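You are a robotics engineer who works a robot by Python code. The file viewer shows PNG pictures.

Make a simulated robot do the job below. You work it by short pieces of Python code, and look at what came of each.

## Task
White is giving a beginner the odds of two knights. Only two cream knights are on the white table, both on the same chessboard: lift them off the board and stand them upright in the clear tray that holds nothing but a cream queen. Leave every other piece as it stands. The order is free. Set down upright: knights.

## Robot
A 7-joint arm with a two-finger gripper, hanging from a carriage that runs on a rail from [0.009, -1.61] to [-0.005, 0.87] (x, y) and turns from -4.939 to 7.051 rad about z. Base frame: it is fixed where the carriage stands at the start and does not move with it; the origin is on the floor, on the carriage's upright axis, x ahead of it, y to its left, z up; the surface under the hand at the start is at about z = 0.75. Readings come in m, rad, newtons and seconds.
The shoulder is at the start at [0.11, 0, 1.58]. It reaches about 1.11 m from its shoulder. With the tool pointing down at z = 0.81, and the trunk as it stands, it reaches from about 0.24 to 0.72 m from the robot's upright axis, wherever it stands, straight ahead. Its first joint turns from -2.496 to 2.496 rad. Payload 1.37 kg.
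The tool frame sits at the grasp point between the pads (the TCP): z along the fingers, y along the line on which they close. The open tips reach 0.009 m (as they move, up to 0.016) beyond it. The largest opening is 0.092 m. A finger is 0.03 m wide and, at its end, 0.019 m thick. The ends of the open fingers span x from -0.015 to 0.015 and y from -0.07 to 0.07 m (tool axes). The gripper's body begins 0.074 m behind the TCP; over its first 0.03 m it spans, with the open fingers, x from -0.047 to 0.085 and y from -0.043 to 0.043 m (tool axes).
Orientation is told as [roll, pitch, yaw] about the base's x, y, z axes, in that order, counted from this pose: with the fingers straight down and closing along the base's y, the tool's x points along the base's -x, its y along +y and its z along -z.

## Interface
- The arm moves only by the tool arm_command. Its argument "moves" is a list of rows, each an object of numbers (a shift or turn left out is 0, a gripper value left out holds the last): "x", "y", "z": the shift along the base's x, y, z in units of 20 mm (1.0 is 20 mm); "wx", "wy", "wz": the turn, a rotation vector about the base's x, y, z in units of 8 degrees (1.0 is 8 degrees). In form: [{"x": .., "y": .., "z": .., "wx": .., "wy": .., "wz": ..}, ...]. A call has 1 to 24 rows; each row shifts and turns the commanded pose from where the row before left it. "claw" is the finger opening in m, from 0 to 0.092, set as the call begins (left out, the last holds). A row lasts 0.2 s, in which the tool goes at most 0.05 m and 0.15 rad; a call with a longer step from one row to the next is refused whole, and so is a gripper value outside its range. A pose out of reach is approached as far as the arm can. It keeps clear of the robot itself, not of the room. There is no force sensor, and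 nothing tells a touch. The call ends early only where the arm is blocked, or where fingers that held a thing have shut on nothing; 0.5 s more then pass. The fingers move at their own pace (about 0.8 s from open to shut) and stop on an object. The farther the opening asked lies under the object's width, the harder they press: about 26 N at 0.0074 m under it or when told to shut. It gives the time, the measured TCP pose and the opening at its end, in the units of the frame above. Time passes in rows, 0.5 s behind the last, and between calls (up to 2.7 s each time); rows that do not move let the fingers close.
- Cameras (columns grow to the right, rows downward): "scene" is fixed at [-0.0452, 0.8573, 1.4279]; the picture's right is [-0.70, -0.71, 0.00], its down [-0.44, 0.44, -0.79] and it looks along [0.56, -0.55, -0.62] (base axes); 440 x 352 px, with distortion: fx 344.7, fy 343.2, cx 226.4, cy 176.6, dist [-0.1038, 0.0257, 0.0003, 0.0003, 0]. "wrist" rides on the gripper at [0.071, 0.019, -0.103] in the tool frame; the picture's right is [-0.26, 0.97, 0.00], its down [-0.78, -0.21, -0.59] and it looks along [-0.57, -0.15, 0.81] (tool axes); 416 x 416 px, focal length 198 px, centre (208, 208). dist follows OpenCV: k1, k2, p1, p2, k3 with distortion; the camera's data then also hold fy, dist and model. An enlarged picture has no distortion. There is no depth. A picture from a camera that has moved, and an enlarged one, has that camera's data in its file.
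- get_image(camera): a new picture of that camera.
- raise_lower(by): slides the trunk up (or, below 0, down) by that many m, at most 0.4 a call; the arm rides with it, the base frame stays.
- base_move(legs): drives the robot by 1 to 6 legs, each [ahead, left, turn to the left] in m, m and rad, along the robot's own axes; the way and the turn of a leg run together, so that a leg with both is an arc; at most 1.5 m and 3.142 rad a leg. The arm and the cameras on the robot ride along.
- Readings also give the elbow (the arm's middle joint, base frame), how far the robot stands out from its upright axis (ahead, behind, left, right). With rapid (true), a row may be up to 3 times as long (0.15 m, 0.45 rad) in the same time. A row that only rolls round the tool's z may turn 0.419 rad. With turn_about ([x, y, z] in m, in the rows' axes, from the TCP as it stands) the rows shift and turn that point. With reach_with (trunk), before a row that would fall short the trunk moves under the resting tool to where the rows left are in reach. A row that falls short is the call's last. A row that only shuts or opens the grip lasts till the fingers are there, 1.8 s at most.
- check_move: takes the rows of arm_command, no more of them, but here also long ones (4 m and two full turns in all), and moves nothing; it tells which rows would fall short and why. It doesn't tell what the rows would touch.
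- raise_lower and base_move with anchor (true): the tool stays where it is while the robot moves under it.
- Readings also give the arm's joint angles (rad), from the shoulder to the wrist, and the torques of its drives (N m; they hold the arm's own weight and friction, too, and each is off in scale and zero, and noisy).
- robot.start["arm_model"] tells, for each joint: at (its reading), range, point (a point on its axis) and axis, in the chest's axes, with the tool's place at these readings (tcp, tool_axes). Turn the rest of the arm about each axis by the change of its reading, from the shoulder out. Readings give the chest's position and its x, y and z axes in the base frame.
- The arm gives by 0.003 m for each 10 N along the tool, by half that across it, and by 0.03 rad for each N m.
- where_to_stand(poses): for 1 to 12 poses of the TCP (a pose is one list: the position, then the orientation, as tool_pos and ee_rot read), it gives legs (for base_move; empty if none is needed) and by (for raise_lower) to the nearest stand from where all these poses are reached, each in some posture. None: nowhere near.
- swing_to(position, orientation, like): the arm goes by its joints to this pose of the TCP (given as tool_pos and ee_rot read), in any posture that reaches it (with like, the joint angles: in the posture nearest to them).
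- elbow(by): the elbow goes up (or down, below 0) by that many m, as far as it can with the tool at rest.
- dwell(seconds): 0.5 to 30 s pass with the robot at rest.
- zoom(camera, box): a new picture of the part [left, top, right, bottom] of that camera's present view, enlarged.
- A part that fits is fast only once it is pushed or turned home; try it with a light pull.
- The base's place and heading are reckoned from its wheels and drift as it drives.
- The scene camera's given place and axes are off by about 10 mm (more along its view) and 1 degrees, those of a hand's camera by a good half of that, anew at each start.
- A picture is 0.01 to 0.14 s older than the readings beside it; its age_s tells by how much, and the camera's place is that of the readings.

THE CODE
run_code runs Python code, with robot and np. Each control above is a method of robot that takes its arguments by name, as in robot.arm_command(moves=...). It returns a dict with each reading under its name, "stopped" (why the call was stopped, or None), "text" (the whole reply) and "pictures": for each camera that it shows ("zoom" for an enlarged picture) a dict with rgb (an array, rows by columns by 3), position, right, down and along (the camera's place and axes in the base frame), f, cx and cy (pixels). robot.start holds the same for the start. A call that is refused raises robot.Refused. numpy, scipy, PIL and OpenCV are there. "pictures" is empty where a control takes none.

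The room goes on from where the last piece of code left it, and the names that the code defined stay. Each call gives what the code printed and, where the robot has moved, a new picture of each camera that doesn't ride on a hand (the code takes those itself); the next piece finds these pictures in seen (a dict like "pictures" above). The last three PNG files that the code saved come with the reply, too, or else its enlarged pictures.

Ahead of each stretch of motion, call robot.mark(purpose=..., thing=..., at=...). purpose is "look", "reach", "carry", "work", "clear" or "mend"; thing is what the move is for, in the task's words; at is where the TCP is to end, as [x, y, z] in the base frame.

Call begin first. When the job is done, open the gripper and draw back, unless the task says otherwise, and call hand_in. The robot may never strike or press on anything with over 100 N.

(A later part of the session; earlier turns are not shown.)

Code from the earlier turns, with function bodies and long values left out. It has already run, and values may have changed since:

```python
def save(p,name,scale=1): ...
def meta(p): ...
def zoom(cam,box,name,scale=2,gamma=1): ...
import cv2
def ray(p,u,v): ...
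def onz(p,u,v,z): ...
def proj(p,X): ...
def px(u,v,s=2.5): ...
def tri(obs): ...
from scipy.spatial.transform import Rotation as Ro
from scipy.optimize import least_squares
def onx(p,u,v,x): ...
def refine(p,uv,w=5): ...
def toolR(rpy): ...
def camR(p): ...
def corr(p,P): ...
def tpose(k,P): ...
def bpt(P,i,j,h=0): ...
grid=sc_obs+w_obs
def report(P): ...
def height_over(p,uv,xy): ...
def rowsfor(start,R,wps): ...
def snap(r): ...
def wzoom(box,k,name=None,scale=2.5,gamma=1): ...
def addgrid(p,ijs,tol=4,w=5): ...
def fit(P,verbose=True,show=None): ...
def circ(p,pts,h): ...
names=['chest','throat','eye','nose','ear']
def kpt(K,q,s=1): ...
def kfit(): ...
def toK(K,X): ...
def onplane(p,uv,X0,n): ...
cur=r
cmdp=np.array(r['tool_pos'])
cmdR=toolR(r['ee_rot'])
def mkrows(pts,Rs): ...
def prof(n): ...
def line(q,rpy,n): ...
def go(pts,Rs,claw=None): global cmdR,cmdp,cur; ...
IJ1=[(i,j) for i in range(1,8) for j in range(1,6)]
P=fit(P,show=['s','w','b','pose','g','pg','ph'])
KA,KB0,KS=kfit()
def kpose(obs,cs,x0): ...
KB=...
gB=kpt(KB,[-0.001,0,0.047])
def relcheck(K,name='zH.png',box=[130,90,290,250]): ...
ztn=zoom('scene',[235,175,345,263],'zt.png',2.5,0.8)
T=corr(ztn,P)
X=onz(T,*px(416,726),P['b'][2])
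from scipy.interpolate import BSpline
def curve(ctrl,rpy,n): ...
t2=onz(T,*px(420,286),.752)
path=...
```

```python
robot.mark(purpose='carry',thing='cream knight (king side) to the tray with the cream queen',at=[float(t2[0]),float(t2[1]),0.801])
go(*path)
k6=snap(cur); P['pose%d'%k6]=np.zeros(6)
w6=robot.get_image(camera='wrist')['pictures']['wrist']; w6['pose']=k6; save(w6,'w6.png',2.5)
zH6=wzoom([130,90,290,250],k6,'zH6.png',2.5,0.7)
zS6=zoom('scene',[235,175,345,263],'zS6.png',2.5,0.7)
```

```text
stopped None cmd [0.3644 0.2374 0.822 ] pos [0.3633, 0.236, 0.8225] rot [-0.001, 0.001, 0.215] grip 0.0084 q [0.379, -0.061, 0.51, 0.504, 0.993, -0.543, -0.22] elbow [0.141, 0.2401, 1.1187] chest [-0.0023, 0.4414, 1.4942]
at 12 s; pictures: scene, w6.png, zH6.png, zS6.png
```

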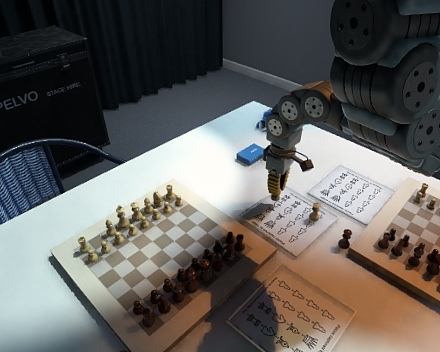

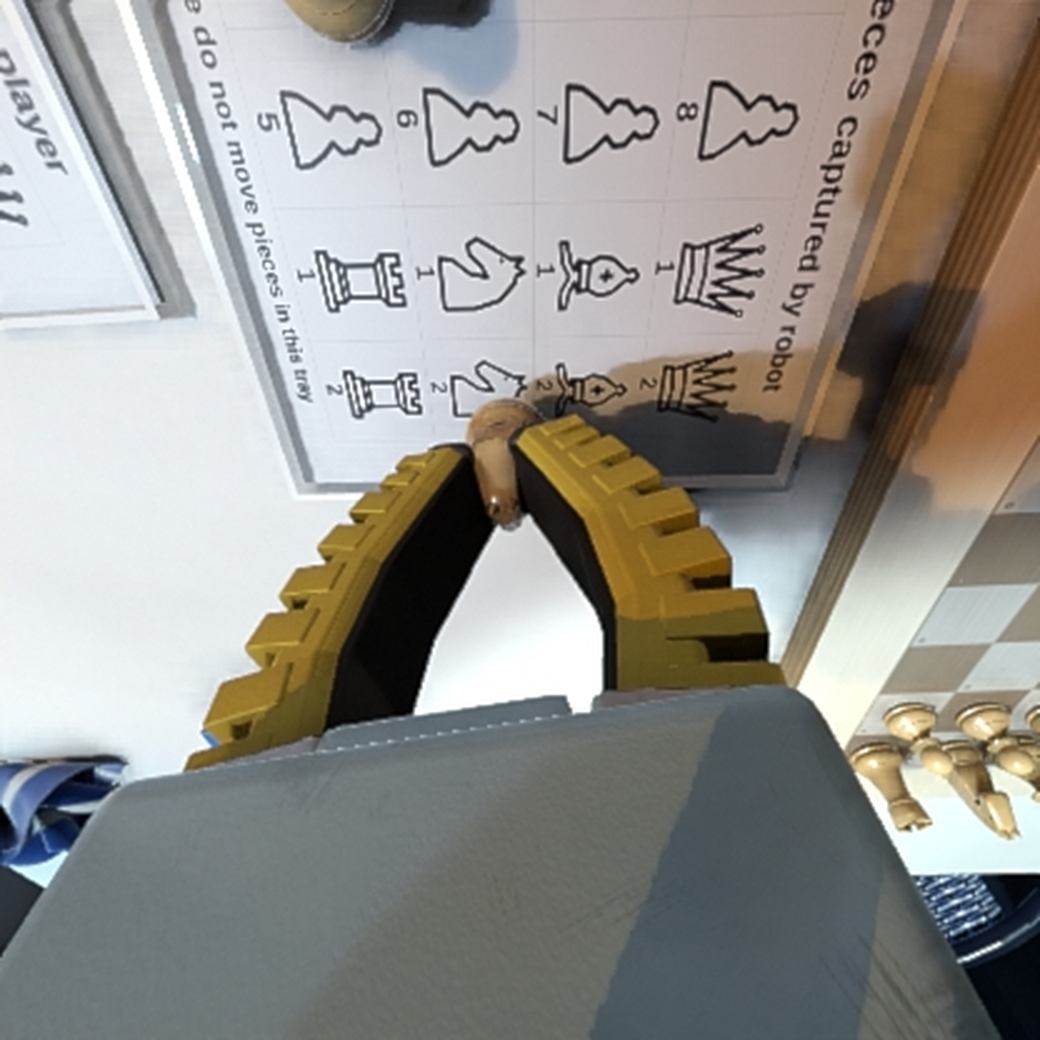

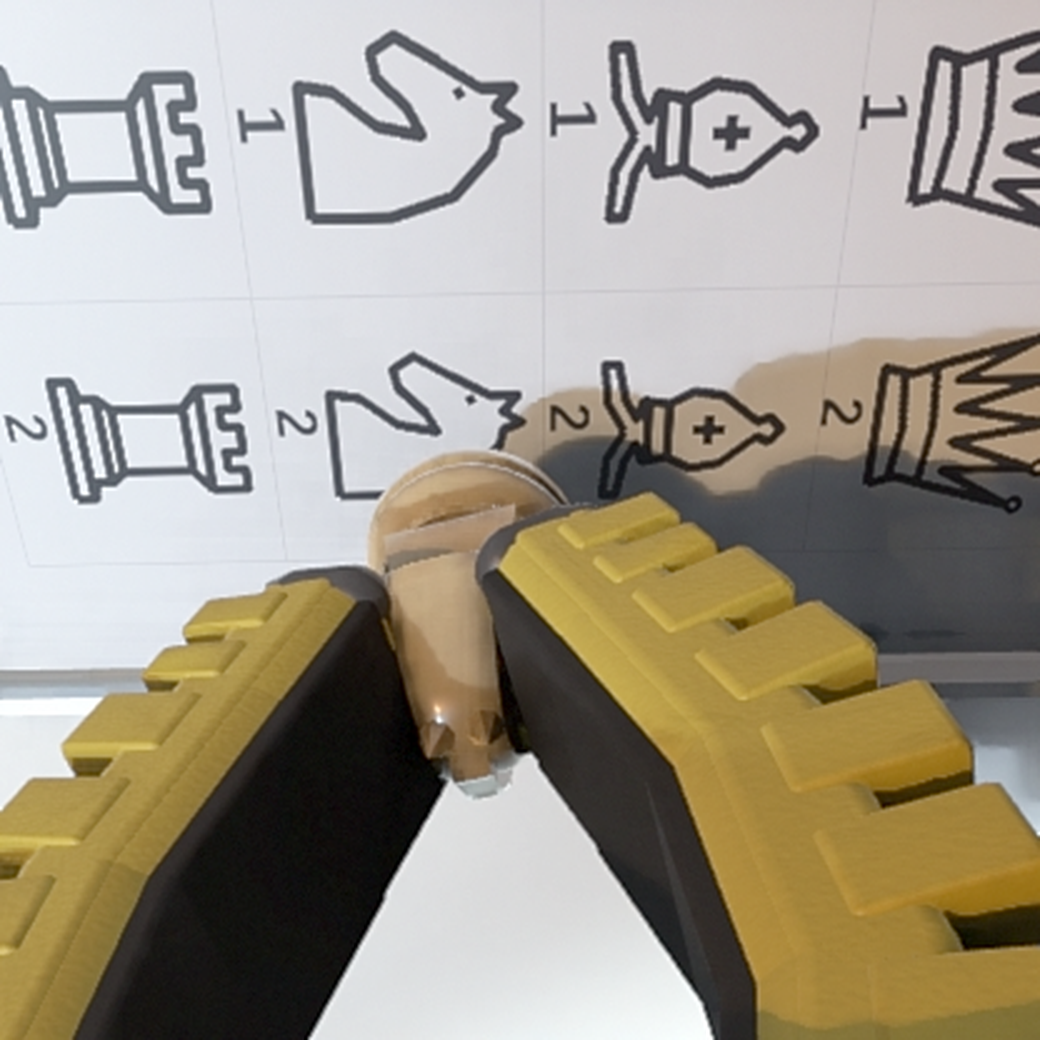

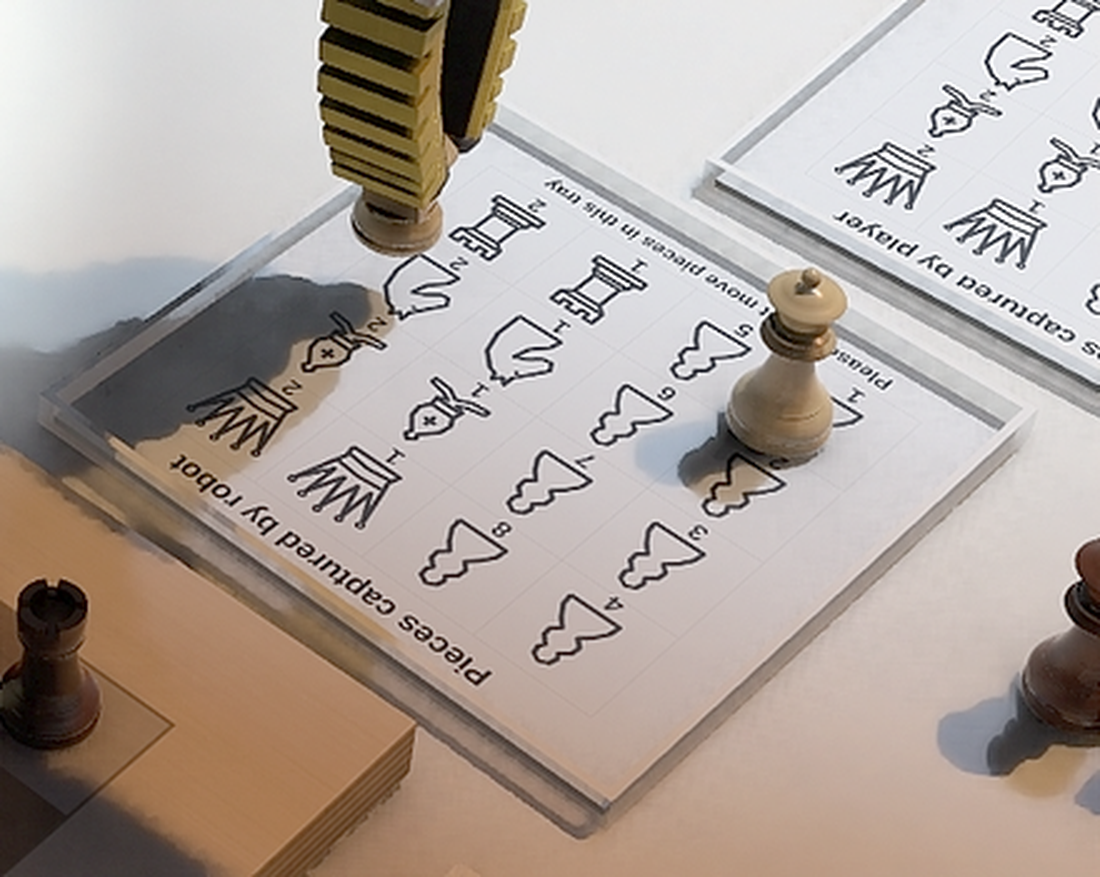

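```python
prs=[((731,133),(430,420)),((709,430),(328,353)),((312,219),(521,316)),((299,86),(561,341)),((341,496),(421,255))]
for a,b in prs: print(tri([(corr(zH6,P),px(*a)),(corr(zS6,P),px(*b))]))
t,R=tpose(k6,P)
X,e=tri([(corr(zH6,P),px(648,492)),(corr(zS6,P),px(420,209))]); print('rib',R.T@(X-t),e)
for h in (0.0,0.005,0.01):
    print(h+P['b'][2],circ(zS6,[(353,228),(370,248),(400,255),(428,246),(442,226)],h+0.001),circ(zH6,[(371,530),(400,478),(450,452),(500,452),(545,475),(568,502)],h+0.002))
```

```text
(array([0.3277, 0.2725, 0.7439]), [0.0039, 0.0039])
(array([0.3677, 0.2714, 0.7422]), [0.0033, 0.0033])
(array([0.3359, 0.2176, 0.7435]), [0.0039, 0.0039])
(array([0.32  , 0.2187, 0.7451]), [0.0043, 0.0043])
(array([0.3768, 0.2152, 0.7398]), [0.0031, 0.0031])
rib [0.0071 0.0228 0.0228] [0.0038, 0.0038]
0.7703151099385812 [0.3747 0.239  0.0134] [0.367  0.2364 0.0137]
0.7753151099385812 [0.3715 0.2437 0.0133] [0.3644 0.2366 0.0132]
0.7803151099385812 [0.3683 0.2485 0.0132] [0.3619 0.2369 0.0128]
at 12 s; pictures: none, as the robot has not moved
```

```python
zS7=zoom('scene',[246,172,316,228],'zS7.png',2.5,0.6)
zR=wzoom([326,200,416,345],k6,'zR.png',2.5,1.3)
print(meta(w6)); q=corr(w6,{'w':np.zeros(6)}); print(meta(q))
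```

```text
{'position': array([0.2886, 0.2414, 0.9248]), 'right': array([0.0497, 0.9988, 0.0008]), 'down': array([ 0.8075, -0.0406,  0.5885]), 'along': array([ 0.5878, -0.0287, -0.8085]), 'f': 197.9, 'cx': 208.0, 'cy': 208.0, 'age_s': 0.024, 'pose': 6}
{'position': array([0.29  , 0.2395, 0.9256]), 'right': array([ 0.0507,  0.9987, -0.0025]), 'down': array([ 0.8067, -0.0395,  0.5896]), 'along': array([ 0.5888, -0.0319, -0.8077]), 'f': 197.9, 'cx': 208.0, 'cy': 208.0, 'age_s': 0.024, 'pose': 6}
at 12 s; pictures: zS7.png, zR.png
```

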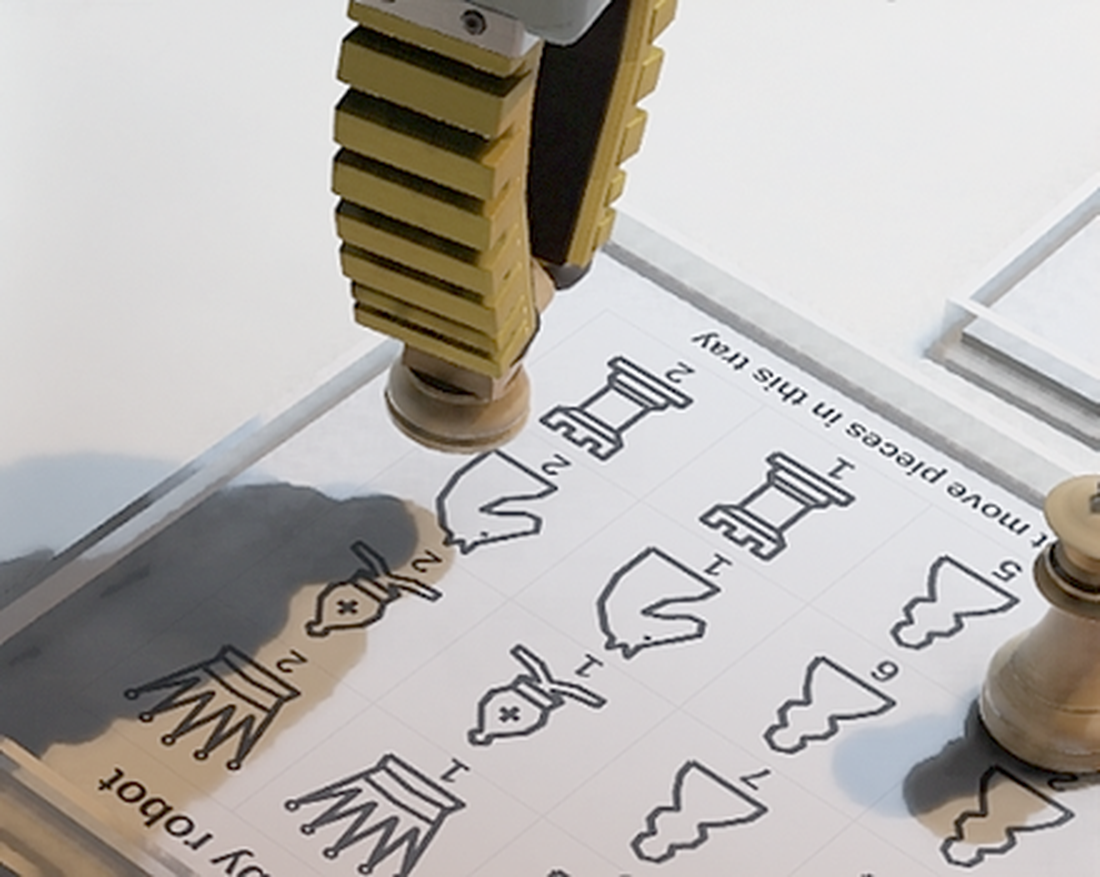

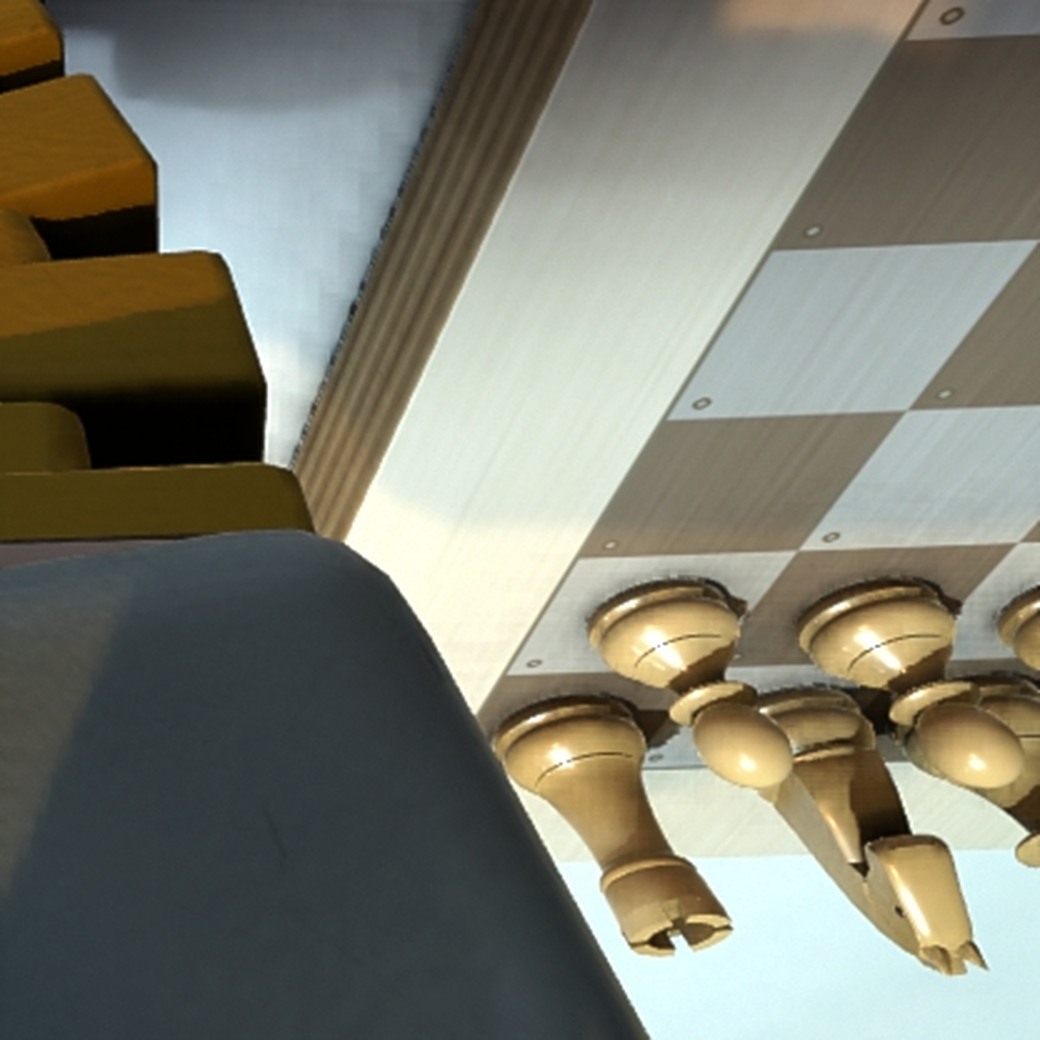

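```python
marks=[((731,133),(509,714)),((709,430),(347,607)),((312,219),(651,548)),((299,86),(717,588)),((341,496),(495,451)),((333,396),(555,487)),((459,93),(647,638)),((471,399),(490,534))]
ribs=[[(zH6,(648,492),1,1),(zH6,(207,599),1,-1),(zS7,(496,378),1,1),(zS7,(354,321),-1,1)],
      [(zH6,(745,545),1,1),(zH6,(105,696),1,-1),(zS7,(493,337),1,1),(zS7,(341,277),-1,1)]]
g6=[(zR,(1,2),px(799,549)),(zR,(1,3),px(906,410)),(zR,(2,2),px(1018,542))]
f6=[(zR,'pa',px(743,742)),(zR,'pb',px(970,745)),(zR,'earA1',px(949,976)),(zR,'earA2',px(988,970))]
def fit6(useboard,sp,sr):
    def f(x):
        P['pose6']=x[:6]; zf=x[6]; M=x[7:7+2*len(marks)].reshape(-1,2); G=x[7+2*len(marks):].reshape(-1,2)
        C={id(p):corr(p,P) for p in(zH6,zS7,zR)}; t,R=tpose(6,P)
        r=[x[:3]/sp,x[3:6]/sr]
        for m,(a,b) in zip(M,marks): r+=[proj(C[id(zH6)],[*m,zf])[0]-px(*a),(proj(C[id(zS7)],[*m,zf])[0]-px(*b))/.6]
        for g,o in zip(G,ribs):
            for p,uv,sx,sy in o: r.append(proj(C[id(p)],t+R@[0.0148*sx,g[0]*sy,g[1]])[0]-px(*uv))
        if useboard:
            for p,ij,uv in g6: r.append(proj(C[id(p)],bpt(P,*ij))[0]-uv)
            for p,k,uv in f6: r.append(proj(C[id(p)],P[k])[0]-uv)
        return np.concatenate(r)
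    x0=np.r_[np.zeros(6),0.752,np.concatenate([onz(corr(zS7,P),*px(*b),.752)[:2] for a,b in marks]),0.023,0.015,0.03,0]
    s=least_squares(f,x0,x_scale=.001); x=s.x; cov=np.linalg.inv(s.jac.T@s.jac)
    t,R=tpose(6,P); print('rms',np.sqrt(np.mean(s.fun**2)).round(2),'corr',x[:6],'floor',x[6].round(4),'tcp above floor',(t[2]-x[6]).round(4),'+-',np.sqrt(cov[2,2]+cov[6,6]-2*cov[2,6]).round(4),'ribs',x[-4:])
    for hh in (0.020,0.023,0.026):
        h=x[6]+hh-P['b'][2]; print('  ',hh,circ(zS7,[(387,405),(405,434),(445,451),(490,450),(520,432),(530,408)],h+0.0015),circ(zH6,[(371,530),(400,478),(450,452),(500,452),(545,475),(568,502)],h+0.0015))
    return x
fit6(False,0.006,0.005); x6=fit6(True,0.006,0.01)
```

```text
rms 0.59 corr [ 0.0062  0.0068 -0.0004  0.      0.0022 -0.0017] floor 0.7486 tcp above floor 0.0734 +- 0.0007 ribs [ 0.0231  0.0151  0.0303 -0.0002]
   0.02 [0.3746 0.2382 0.0134] [0.374  0.2432 0.0138]
   0.023 [0.3727 0.2411 0.0133] [0.3724 0.2433 0.0136]
   0.026 [0.3708 0.2439 0.0133] [0.3709 0.2434 0.0133]
rms 0.58 corr [ 0.0048  0.0089  0.0017 -0.0013 -0.0017 -0.0007] floor 0.7508 tcp above floor 0.0734 +- 0.0006 ribs [ 0.0231  0.0151  0.0303 -0.0002]
   0.02 [0.3732 0.2403 0.0134] [0.3727 0.2452 0.0138]
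   0.023 [0.3713 0.2431 0.0133] [0.3711 0.2453 0.0135]
   0.026 [0.3694 0.246  0.0132] [0.3696 0.2455 0.0133]
at 12 s; pictures: none, as the robot has not moved
```

```python
go(*line(cmdp+[-0.002,-0.005,-0.0258],[0,0,KB[2]],5))
k7=snap(cur); P['pose%d'%k7]=P['pose6'].copy()
zH7=wzoom([130,90,290,250],k7,'zH7.png',2.5,0.7)
zS8=zoom('scene',[246,172,316,228],'zS8.png',2.5,0.6)
print(cur['joint torques'])
```

```text
stopped None cmd [0.3624 0.2324 0.7962] pos [0.3627, 0.2329, 0.7979] rot [-0.001, 0.001, 0.217] grip 0.0087 q [0.305, -0.068, 0.492, 0.475, 0.955, -0.518, -0.251] elbow [0.1383, 0.2413, 1.1057] chest [-0.0023, 0.4414, 1.4942]
[-0.96, 6.09, 5.46, 1.19, 0.13, 0.12, 0.12]
at 14 s; pictures: scene, zH7.png, zS8.png
```

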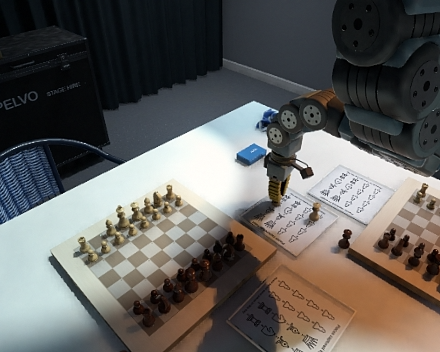

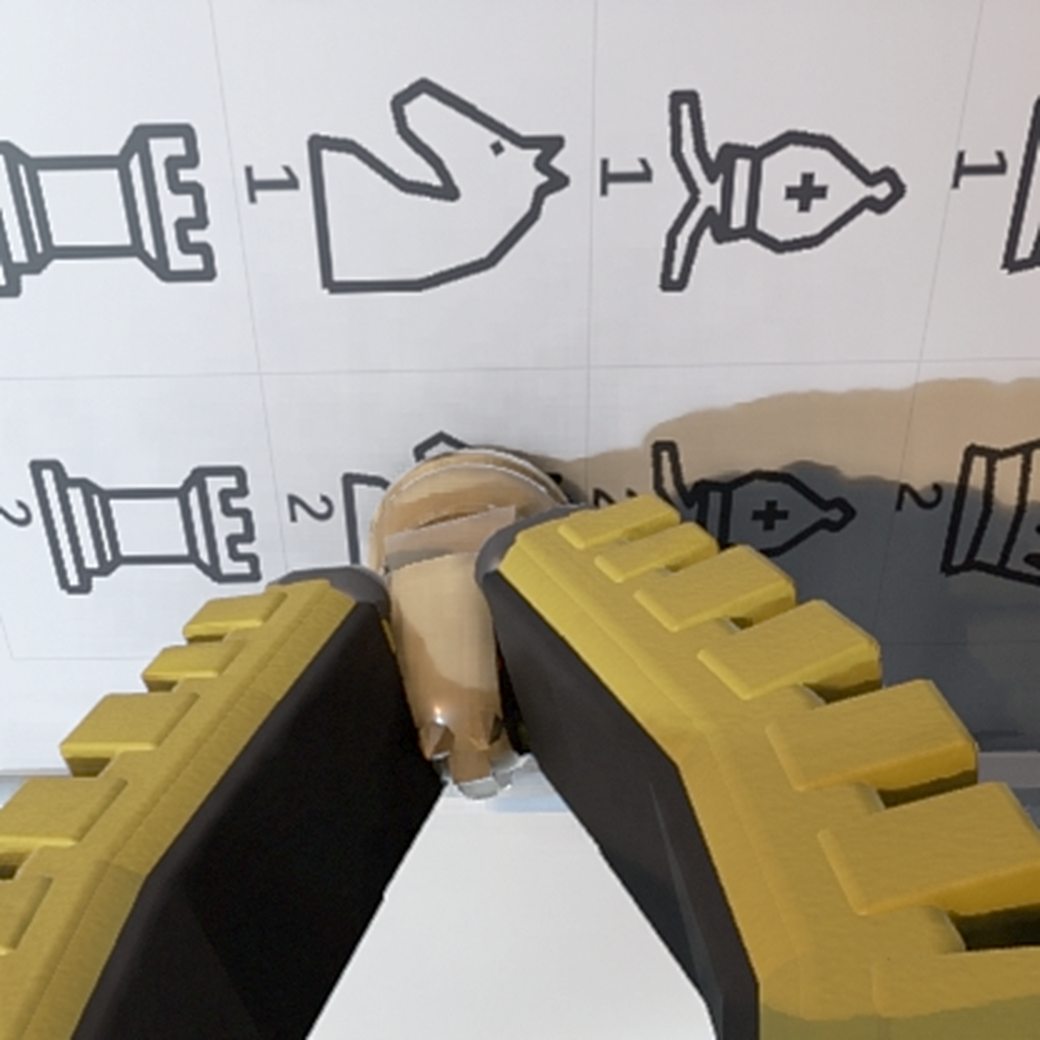

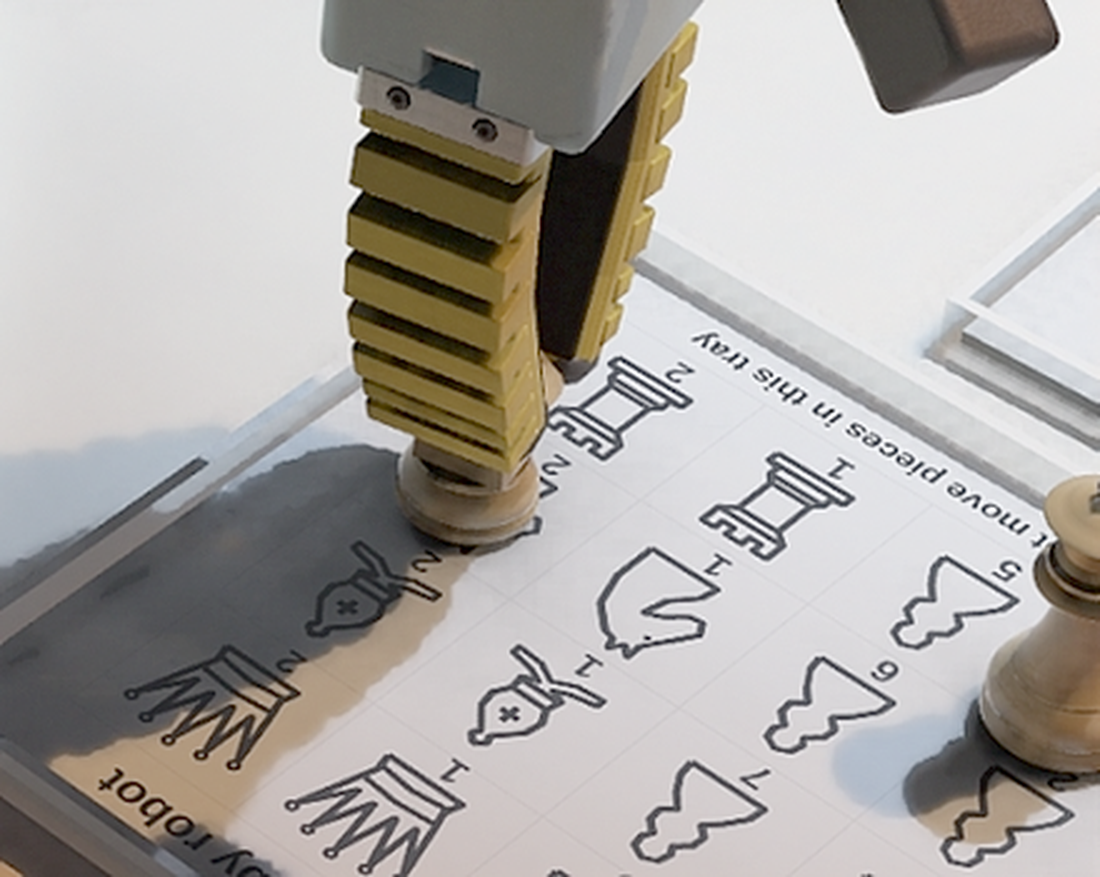

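```python
MK=np.c_[x6[7:7+16].reshape(-1,2),np.full(8,x6[6])]; ZF=x6[6]
def traypose(k,z,obs):
    def f(x):
        P['pose%d'%k]=x; q=corr(z,P)
        return np.concatenate([proj(q,MK[i])[0]-px(*uv) for i,uv in obs]+[(x-x6[:6])/([.004]*3+[.002]*3)])
    s=least_squares(f,x6[:6],x_scale=.001); P['pose%d'%k]=s.x; t,R=tpose(k,P); print(s.x,'rms',np.sqrt(np.mean(s.fun**2)).round(2),t,'above floor',t[2]-ZF)
traypose(k7,zH7,[(0,(806,192)),(1,(770,515)),(2,(329,287)),(3,(314,140)),(5,(347,478)),(6,(498,147))])
zA2=zoom('scene',[128,172,188,220],'zA2.png',2.5,0.8)
im=cv2.imread('zA2.png')
for n in names:
    for sg in(1,-1):
        u=(proj(corr(zA2,P),kpt(KA,KS[n],sg))[0]+.5)*2.5; cv2.circle(im,(int(u[0]),int(u[1])),4,(0,0,255),1)
cv2.imwrite('zA2.png',im)
for k in('ballA','pb','pa'): print(k,toK(KA,P[k])*1000)
```

```text
[ 0.0038  0.0075  0.0016 -0.0012 -0.0017 -0.0006] rms 0.16 [0.3665 0.2404 0.7995] above floor 0.04874071108483169
ballA [ 7.3462 33.9053 48.5677]
pb [-38.0994   9.0562  26.1724]
pa [-51.8162 -29.0334  26.245 ]
at 14 s; pictures: zA2.png
```

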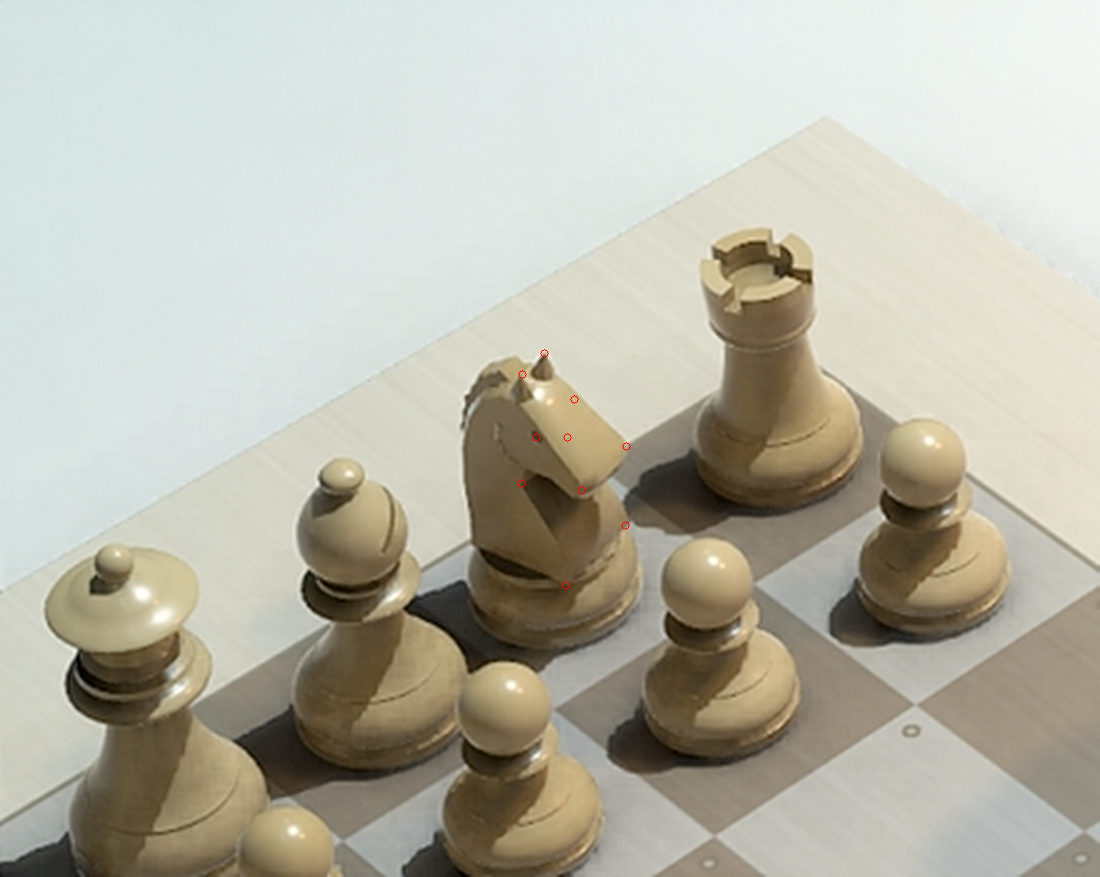

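```python
up=cmdp+[0,0,0.045]
robot.mark(purpose='clear',thing='cream knight (king side)',at=up.tolist())
pts,Rs=line(up,[0,0,KB[2]],3)
go([cmdp]*3+pts,[cmdR]*3+Rs,claw=0.026)
k8=snap(cur); P['pose%d'%k8]=P['pose6'].copy()
zH8=wzoom([130,90,290,250],k8,'zH8.png',2,0.7)
zS9=zoom('scene',[246,172,316,228],'zS9.png',2,0.6)
hA=kpt(KA,[-0.0155,-0.0005,0.082])-[0.002,0.003,0.001]
path=curve([[*cmdp[:2],0.865],[0.47,0.36,0.885],[hA[0],hA[1],0.885],hA],[0,0,KA[2]],12)
print(np.array(path[0])); print(robot.check_move(moves=mkrows(*path))['text'])
```

```text
stopped None cmd [0.3624 0.2324 0.8412] pos [0.3598, 0.2322, 0.8414] rot [-0.001, -0.001, 0.217] grip 0.0274 q [0.454, -0.054, 0.52, 0.524, 1.028, -0.56, -0.223] elbow [0.1367, 0.2362, 1.1294] chest [-0.0024, 0.4414, 1.4942]
[[0.3652 0.2356 0.8512]
 [0.3774 0.2501 0.8625]
 [0.3982 0.2748 0.8708]
 [0.423  0.3043 0.8762]
 [0.4479 0.334  0.88  ]
 [0.4728 0.3638 0.8828]
 [0.4975 0.3938 0.8844]
 [0.5222 0.4239 0.885 ]
 [0.5468 0.454  0.8827]
 [0.5656 0.4771 0.874 ]
 [0.5743 0.4877 0.86  ]
 [0.5753 0.4889 0.8513]]
every row is in reach
at 16 s; pictures: scene, zH8.png, zS9.png
```

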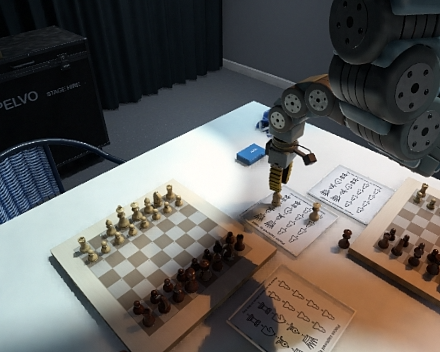

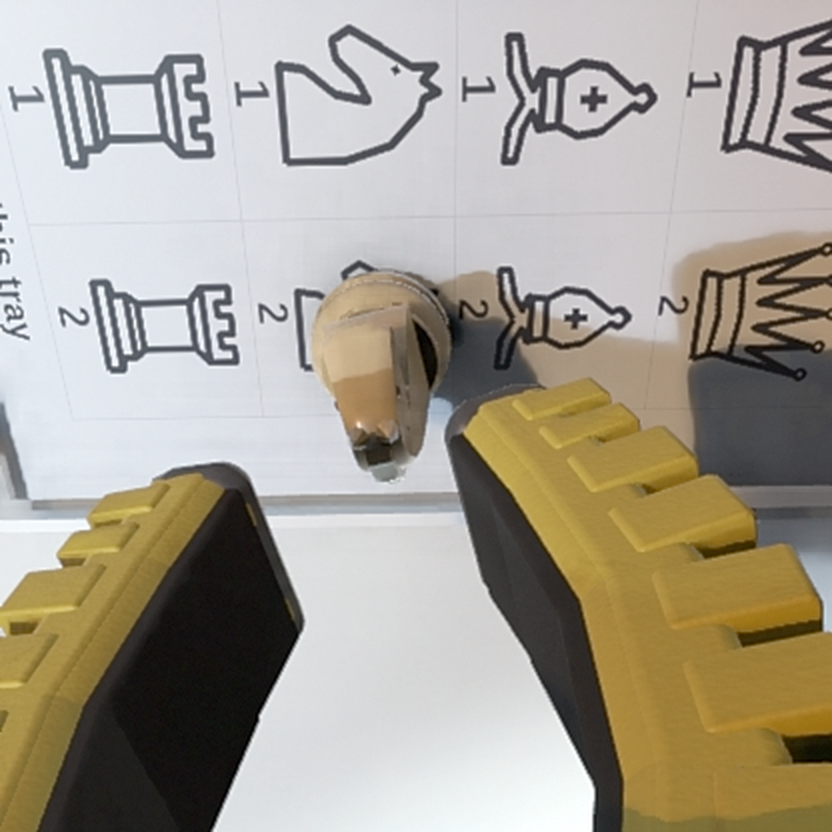

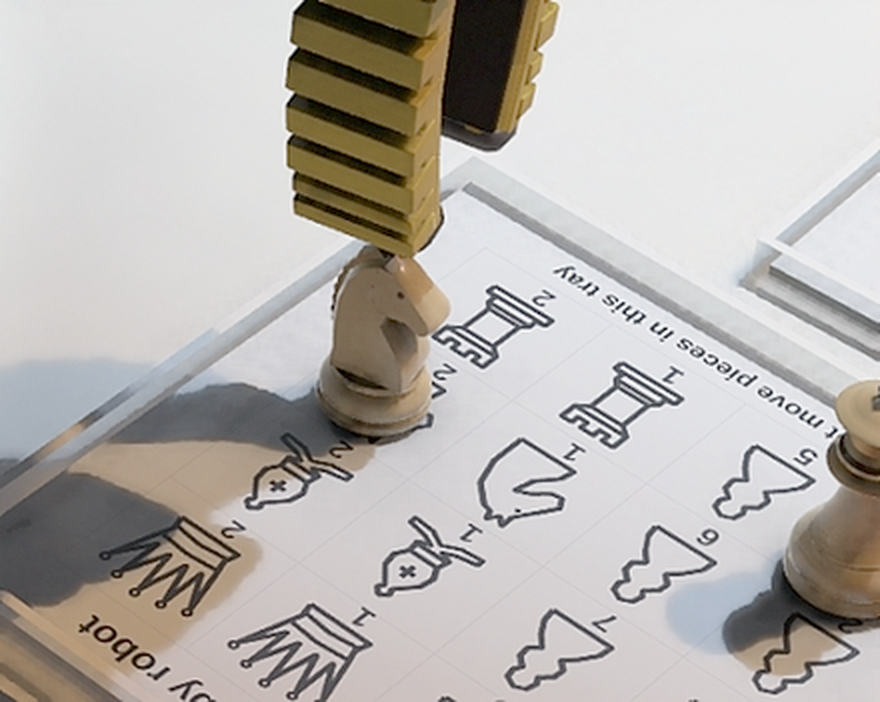

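```python
robot.mark(purpose='reach',thing='cream knight (queen side)',at=kpt(KA,[-0.0155,0,0.049]).tolist())
go(*path,claw=0.0155)
def relcheck(K,name='zH.png',box=[130,90,290,250],x0=np.zeros(6)):
    k=snap(cur); n0=len(grid)
    zs=[wzoom([0,0,170,170],k),wzoom([120,0,290,170],k),wzoom([246,0,416,170],k),wzoom(box,k,name,2.5,0.7)]
    x=np.array(x0,float)
    for it in range(2):
        del grid[n0:]; P['pose%d'%k]=x
        for z in zs: addgrid(z,IJ1,12 if it==0 else 3)
        ob=grid[n0:]
        def f(x):
            P['pose%d'%k]=x
            return np.concatenate([(proj(corr(p,P),bpt(P,*ij))[0]-uv)/0.4 for p,ij,uv in ob]+[x/([.004]*3+[.003]*3)])
        s=least_squares(f,x,x_scale=.001,loss='soft_l1'); x=s.x; P['pose%d'%k]=x
    t,R=tpose(k,P); print(len(ob),'corners rms',np.sqrt(np.mean(s.fun**2)).round(2),'pose corr',s.x,'tip centre in knight frame mm',toK(K,t+R@[0,0,0.014])*1000)
    z=zs[-1]; im=cv2.imread(name)
    for X in [kpt(K,KS[n],sg) for n in names for sg in (1,-1)]+[P['ballA'],P['pb'],P['pa']]:
        u=(proj(corr(z,P),X)[0]+.5)*2.5; cv2.circle(im,(int(u[0]),int(u[1])),4,(0,0,255),1)
    cv2.imwrite(name,im); return k,z
k9,zH9=relcheck(KA,x0=[0.002,0.003,0.001,0,0,0])
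zS10=zoom('scene',[123,160,193,216],'zS10.png',2.5,0.7)
```

```text
stopped None cmd [0.5753 0.4889 0.8513] pos [0.5749, 0.489, 0.8505] rot [0.001, -0.001, 0.301] grip 0.0165 q [-0.545, 0.068, 0.436, 0.379, 0.866, -0.579, 0.199] elbow [0.3752, 0.3823, 1.1261] chest [-0.0024, 0.4414, 1.4944]
19 corners rms 0.48 pose corr [ 0.001   0.0049  0.002  -0.0029 -0.0004 -0.0007] tip centre in knight frame mm [-16.2635   1.752   68.1956]
at 19 s; pictures: scene, zH.png, zS10.png
```

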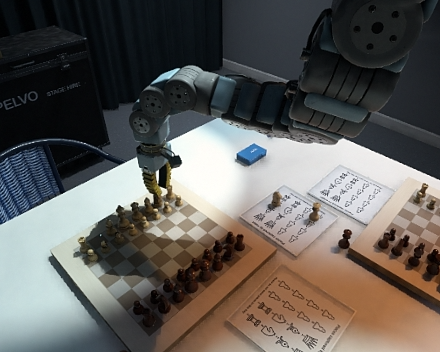

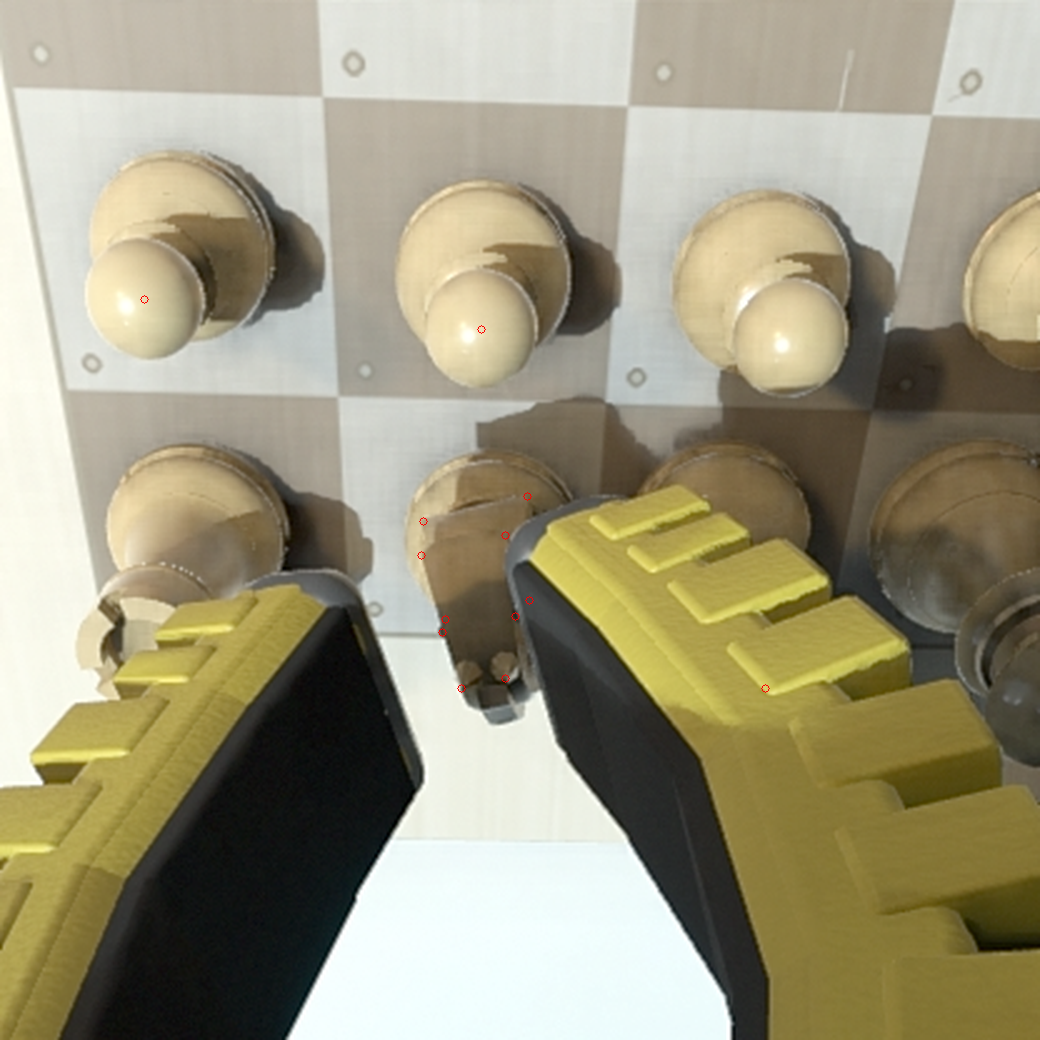

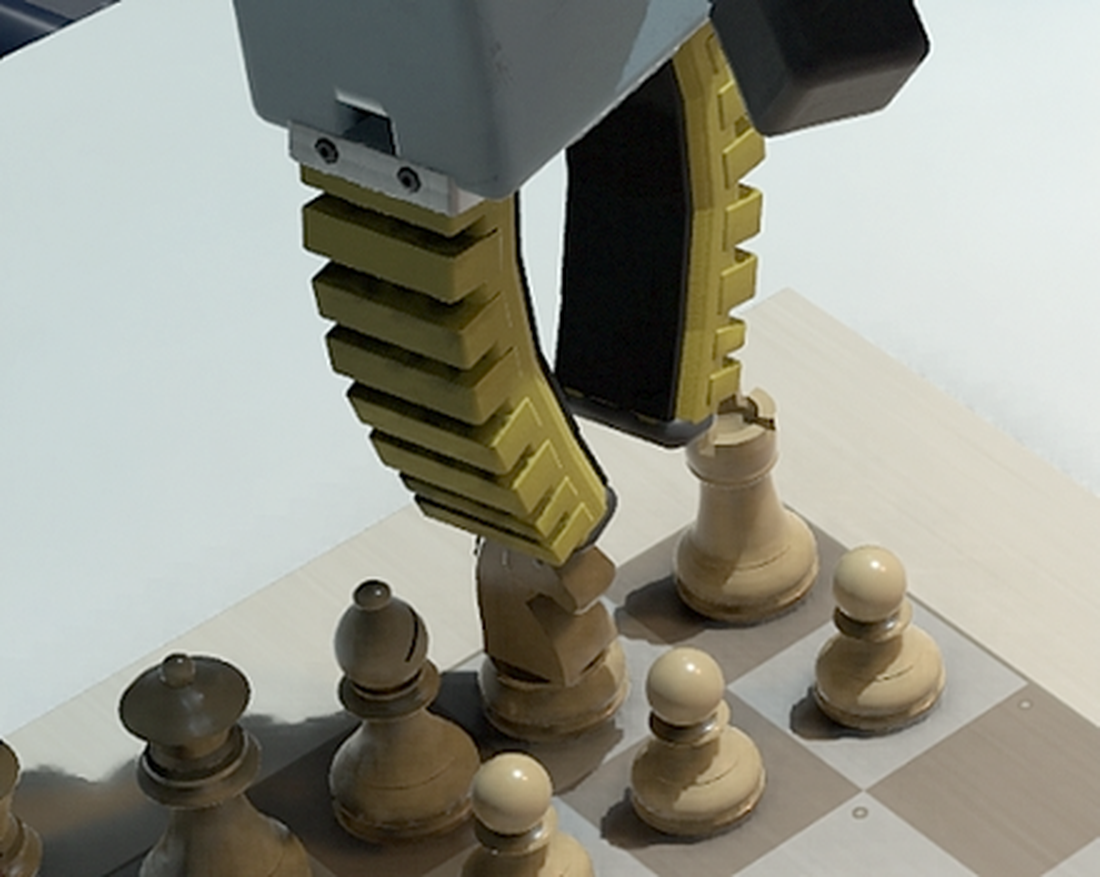

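```python
def dK(K,d):
    c,sn=np.cos(K[2]),np.sin(K[2]); return np.array([c*d[0]-sn*d[1],sn*d[0]+c*d[1],d[2]])/1000
go(*line(cmdp+dK(KA,[0.7,-2.3,-19]),[0,0,KA[2]],3))
k10,zH10=relcheck(KA,x0=P['pose%d'%k9])
zS10=zoom('scene',[123,160,193,216],'zS10.png',2.5,0.7)
```

```text
stopped None cmd [0.5767 0.487  0.8323] pos [0.5761, 0.4887, 0.8323] rot [0.001, -0.003, 0.301] grip 0.0165 q [-0.574, 0.066, 0.428, 0.36, 0.84, -0.56, 0.169] elbow [0.373, 0.3849, 1.119] chest [-0.0024, 0.4414, 1.4943]
18 corners rms 0.4 pose corr [ 0.0008  0.0028  0.002  -0.0033  0.     -0.0005] tip centre in knight frame mm [-16.0376  -0.842   50.    ]
at 20 s; pictures: scene, zH.png, zS10.png
```

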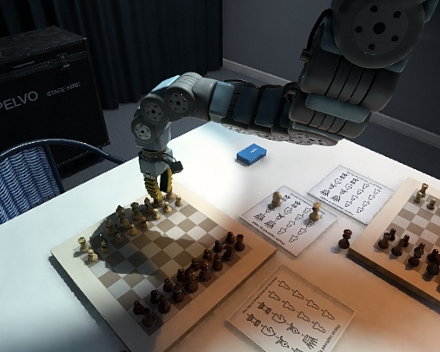

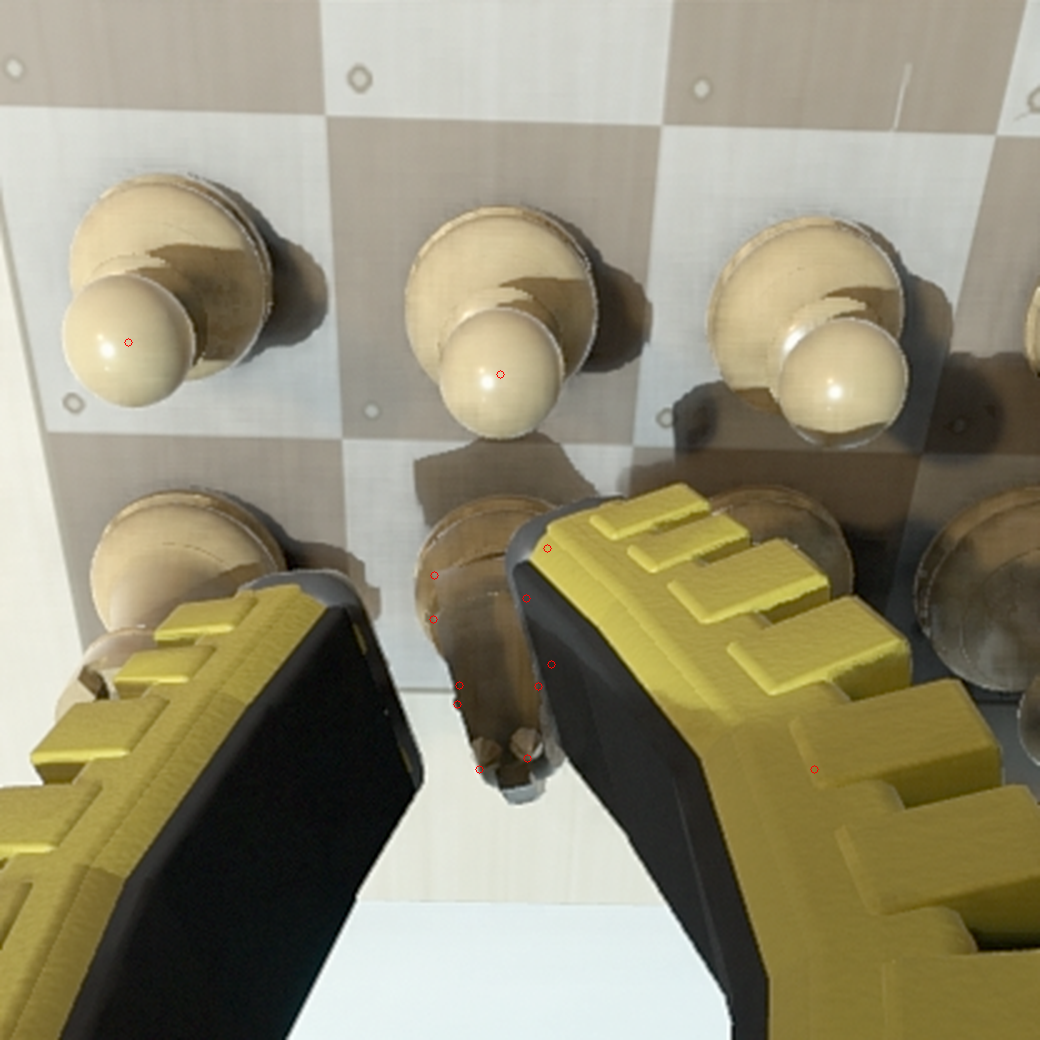

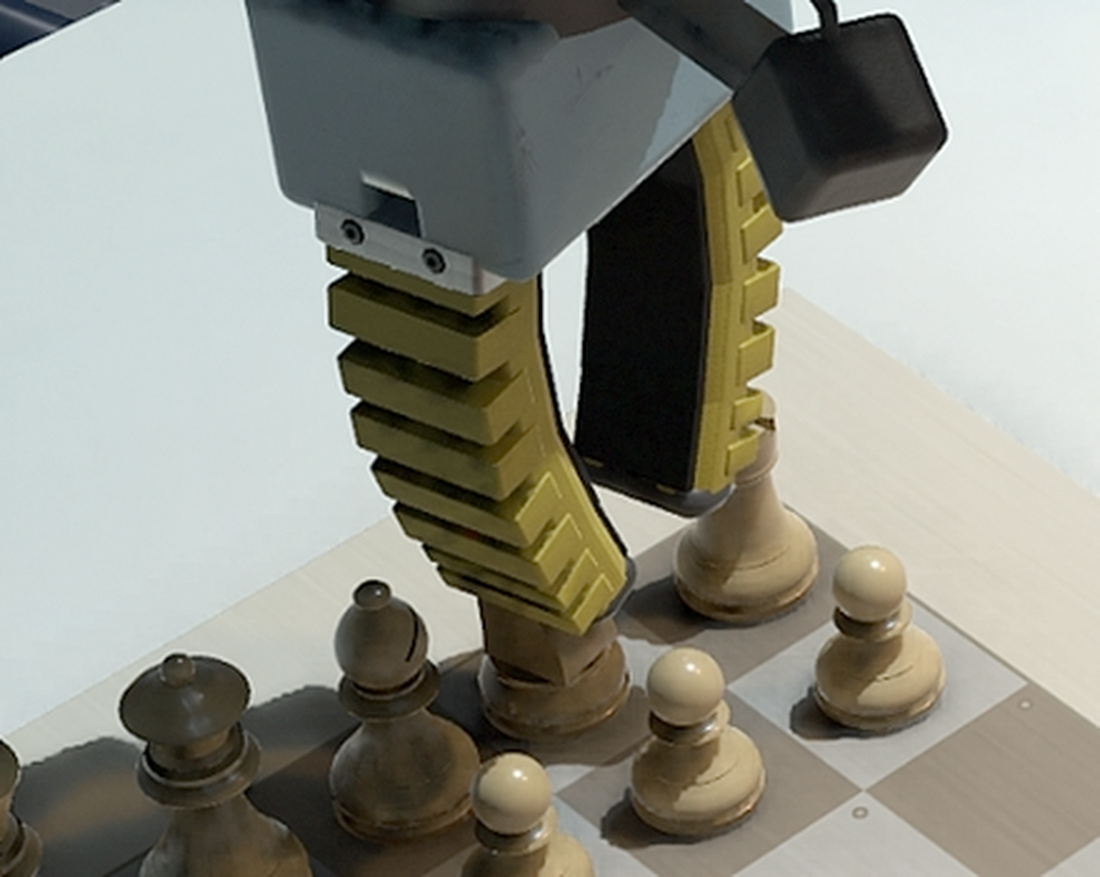

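```python
go(*line(cmdp+dK(KA,[0.8,0.4,-14.8]),[0,0,KA[2]],3))
k11,zH11=relcheck(KA,x0=P['pose%d'%k10])
zS11=zoom('scene',[123,160,193,216],'zS11.png',2.5,0.7)
```

```text
stopped None cmd [0.5773 0.4876 0.8175] pos [0.5759, 0.4884, 0.8173] rot [0.001, -0.001, 0.301] grip 0.0165 q [-0.6, 0.066, 0.417, 0.344, 0.817, -0.546, 0.148] elbow [0.3723, 0.391, 1.1089] chest [-0.0025, 0.4414, 1.4943]
12 corners rms 0.42 pose corr [ 0.0005  0.0035  0.0018 -0.0042  0.     -0.0002] tip centre in knight frame mm [-16.4236  -0.2935  34.7506]
at 21 s; pictures: scene, zH.png, zS11.png
```

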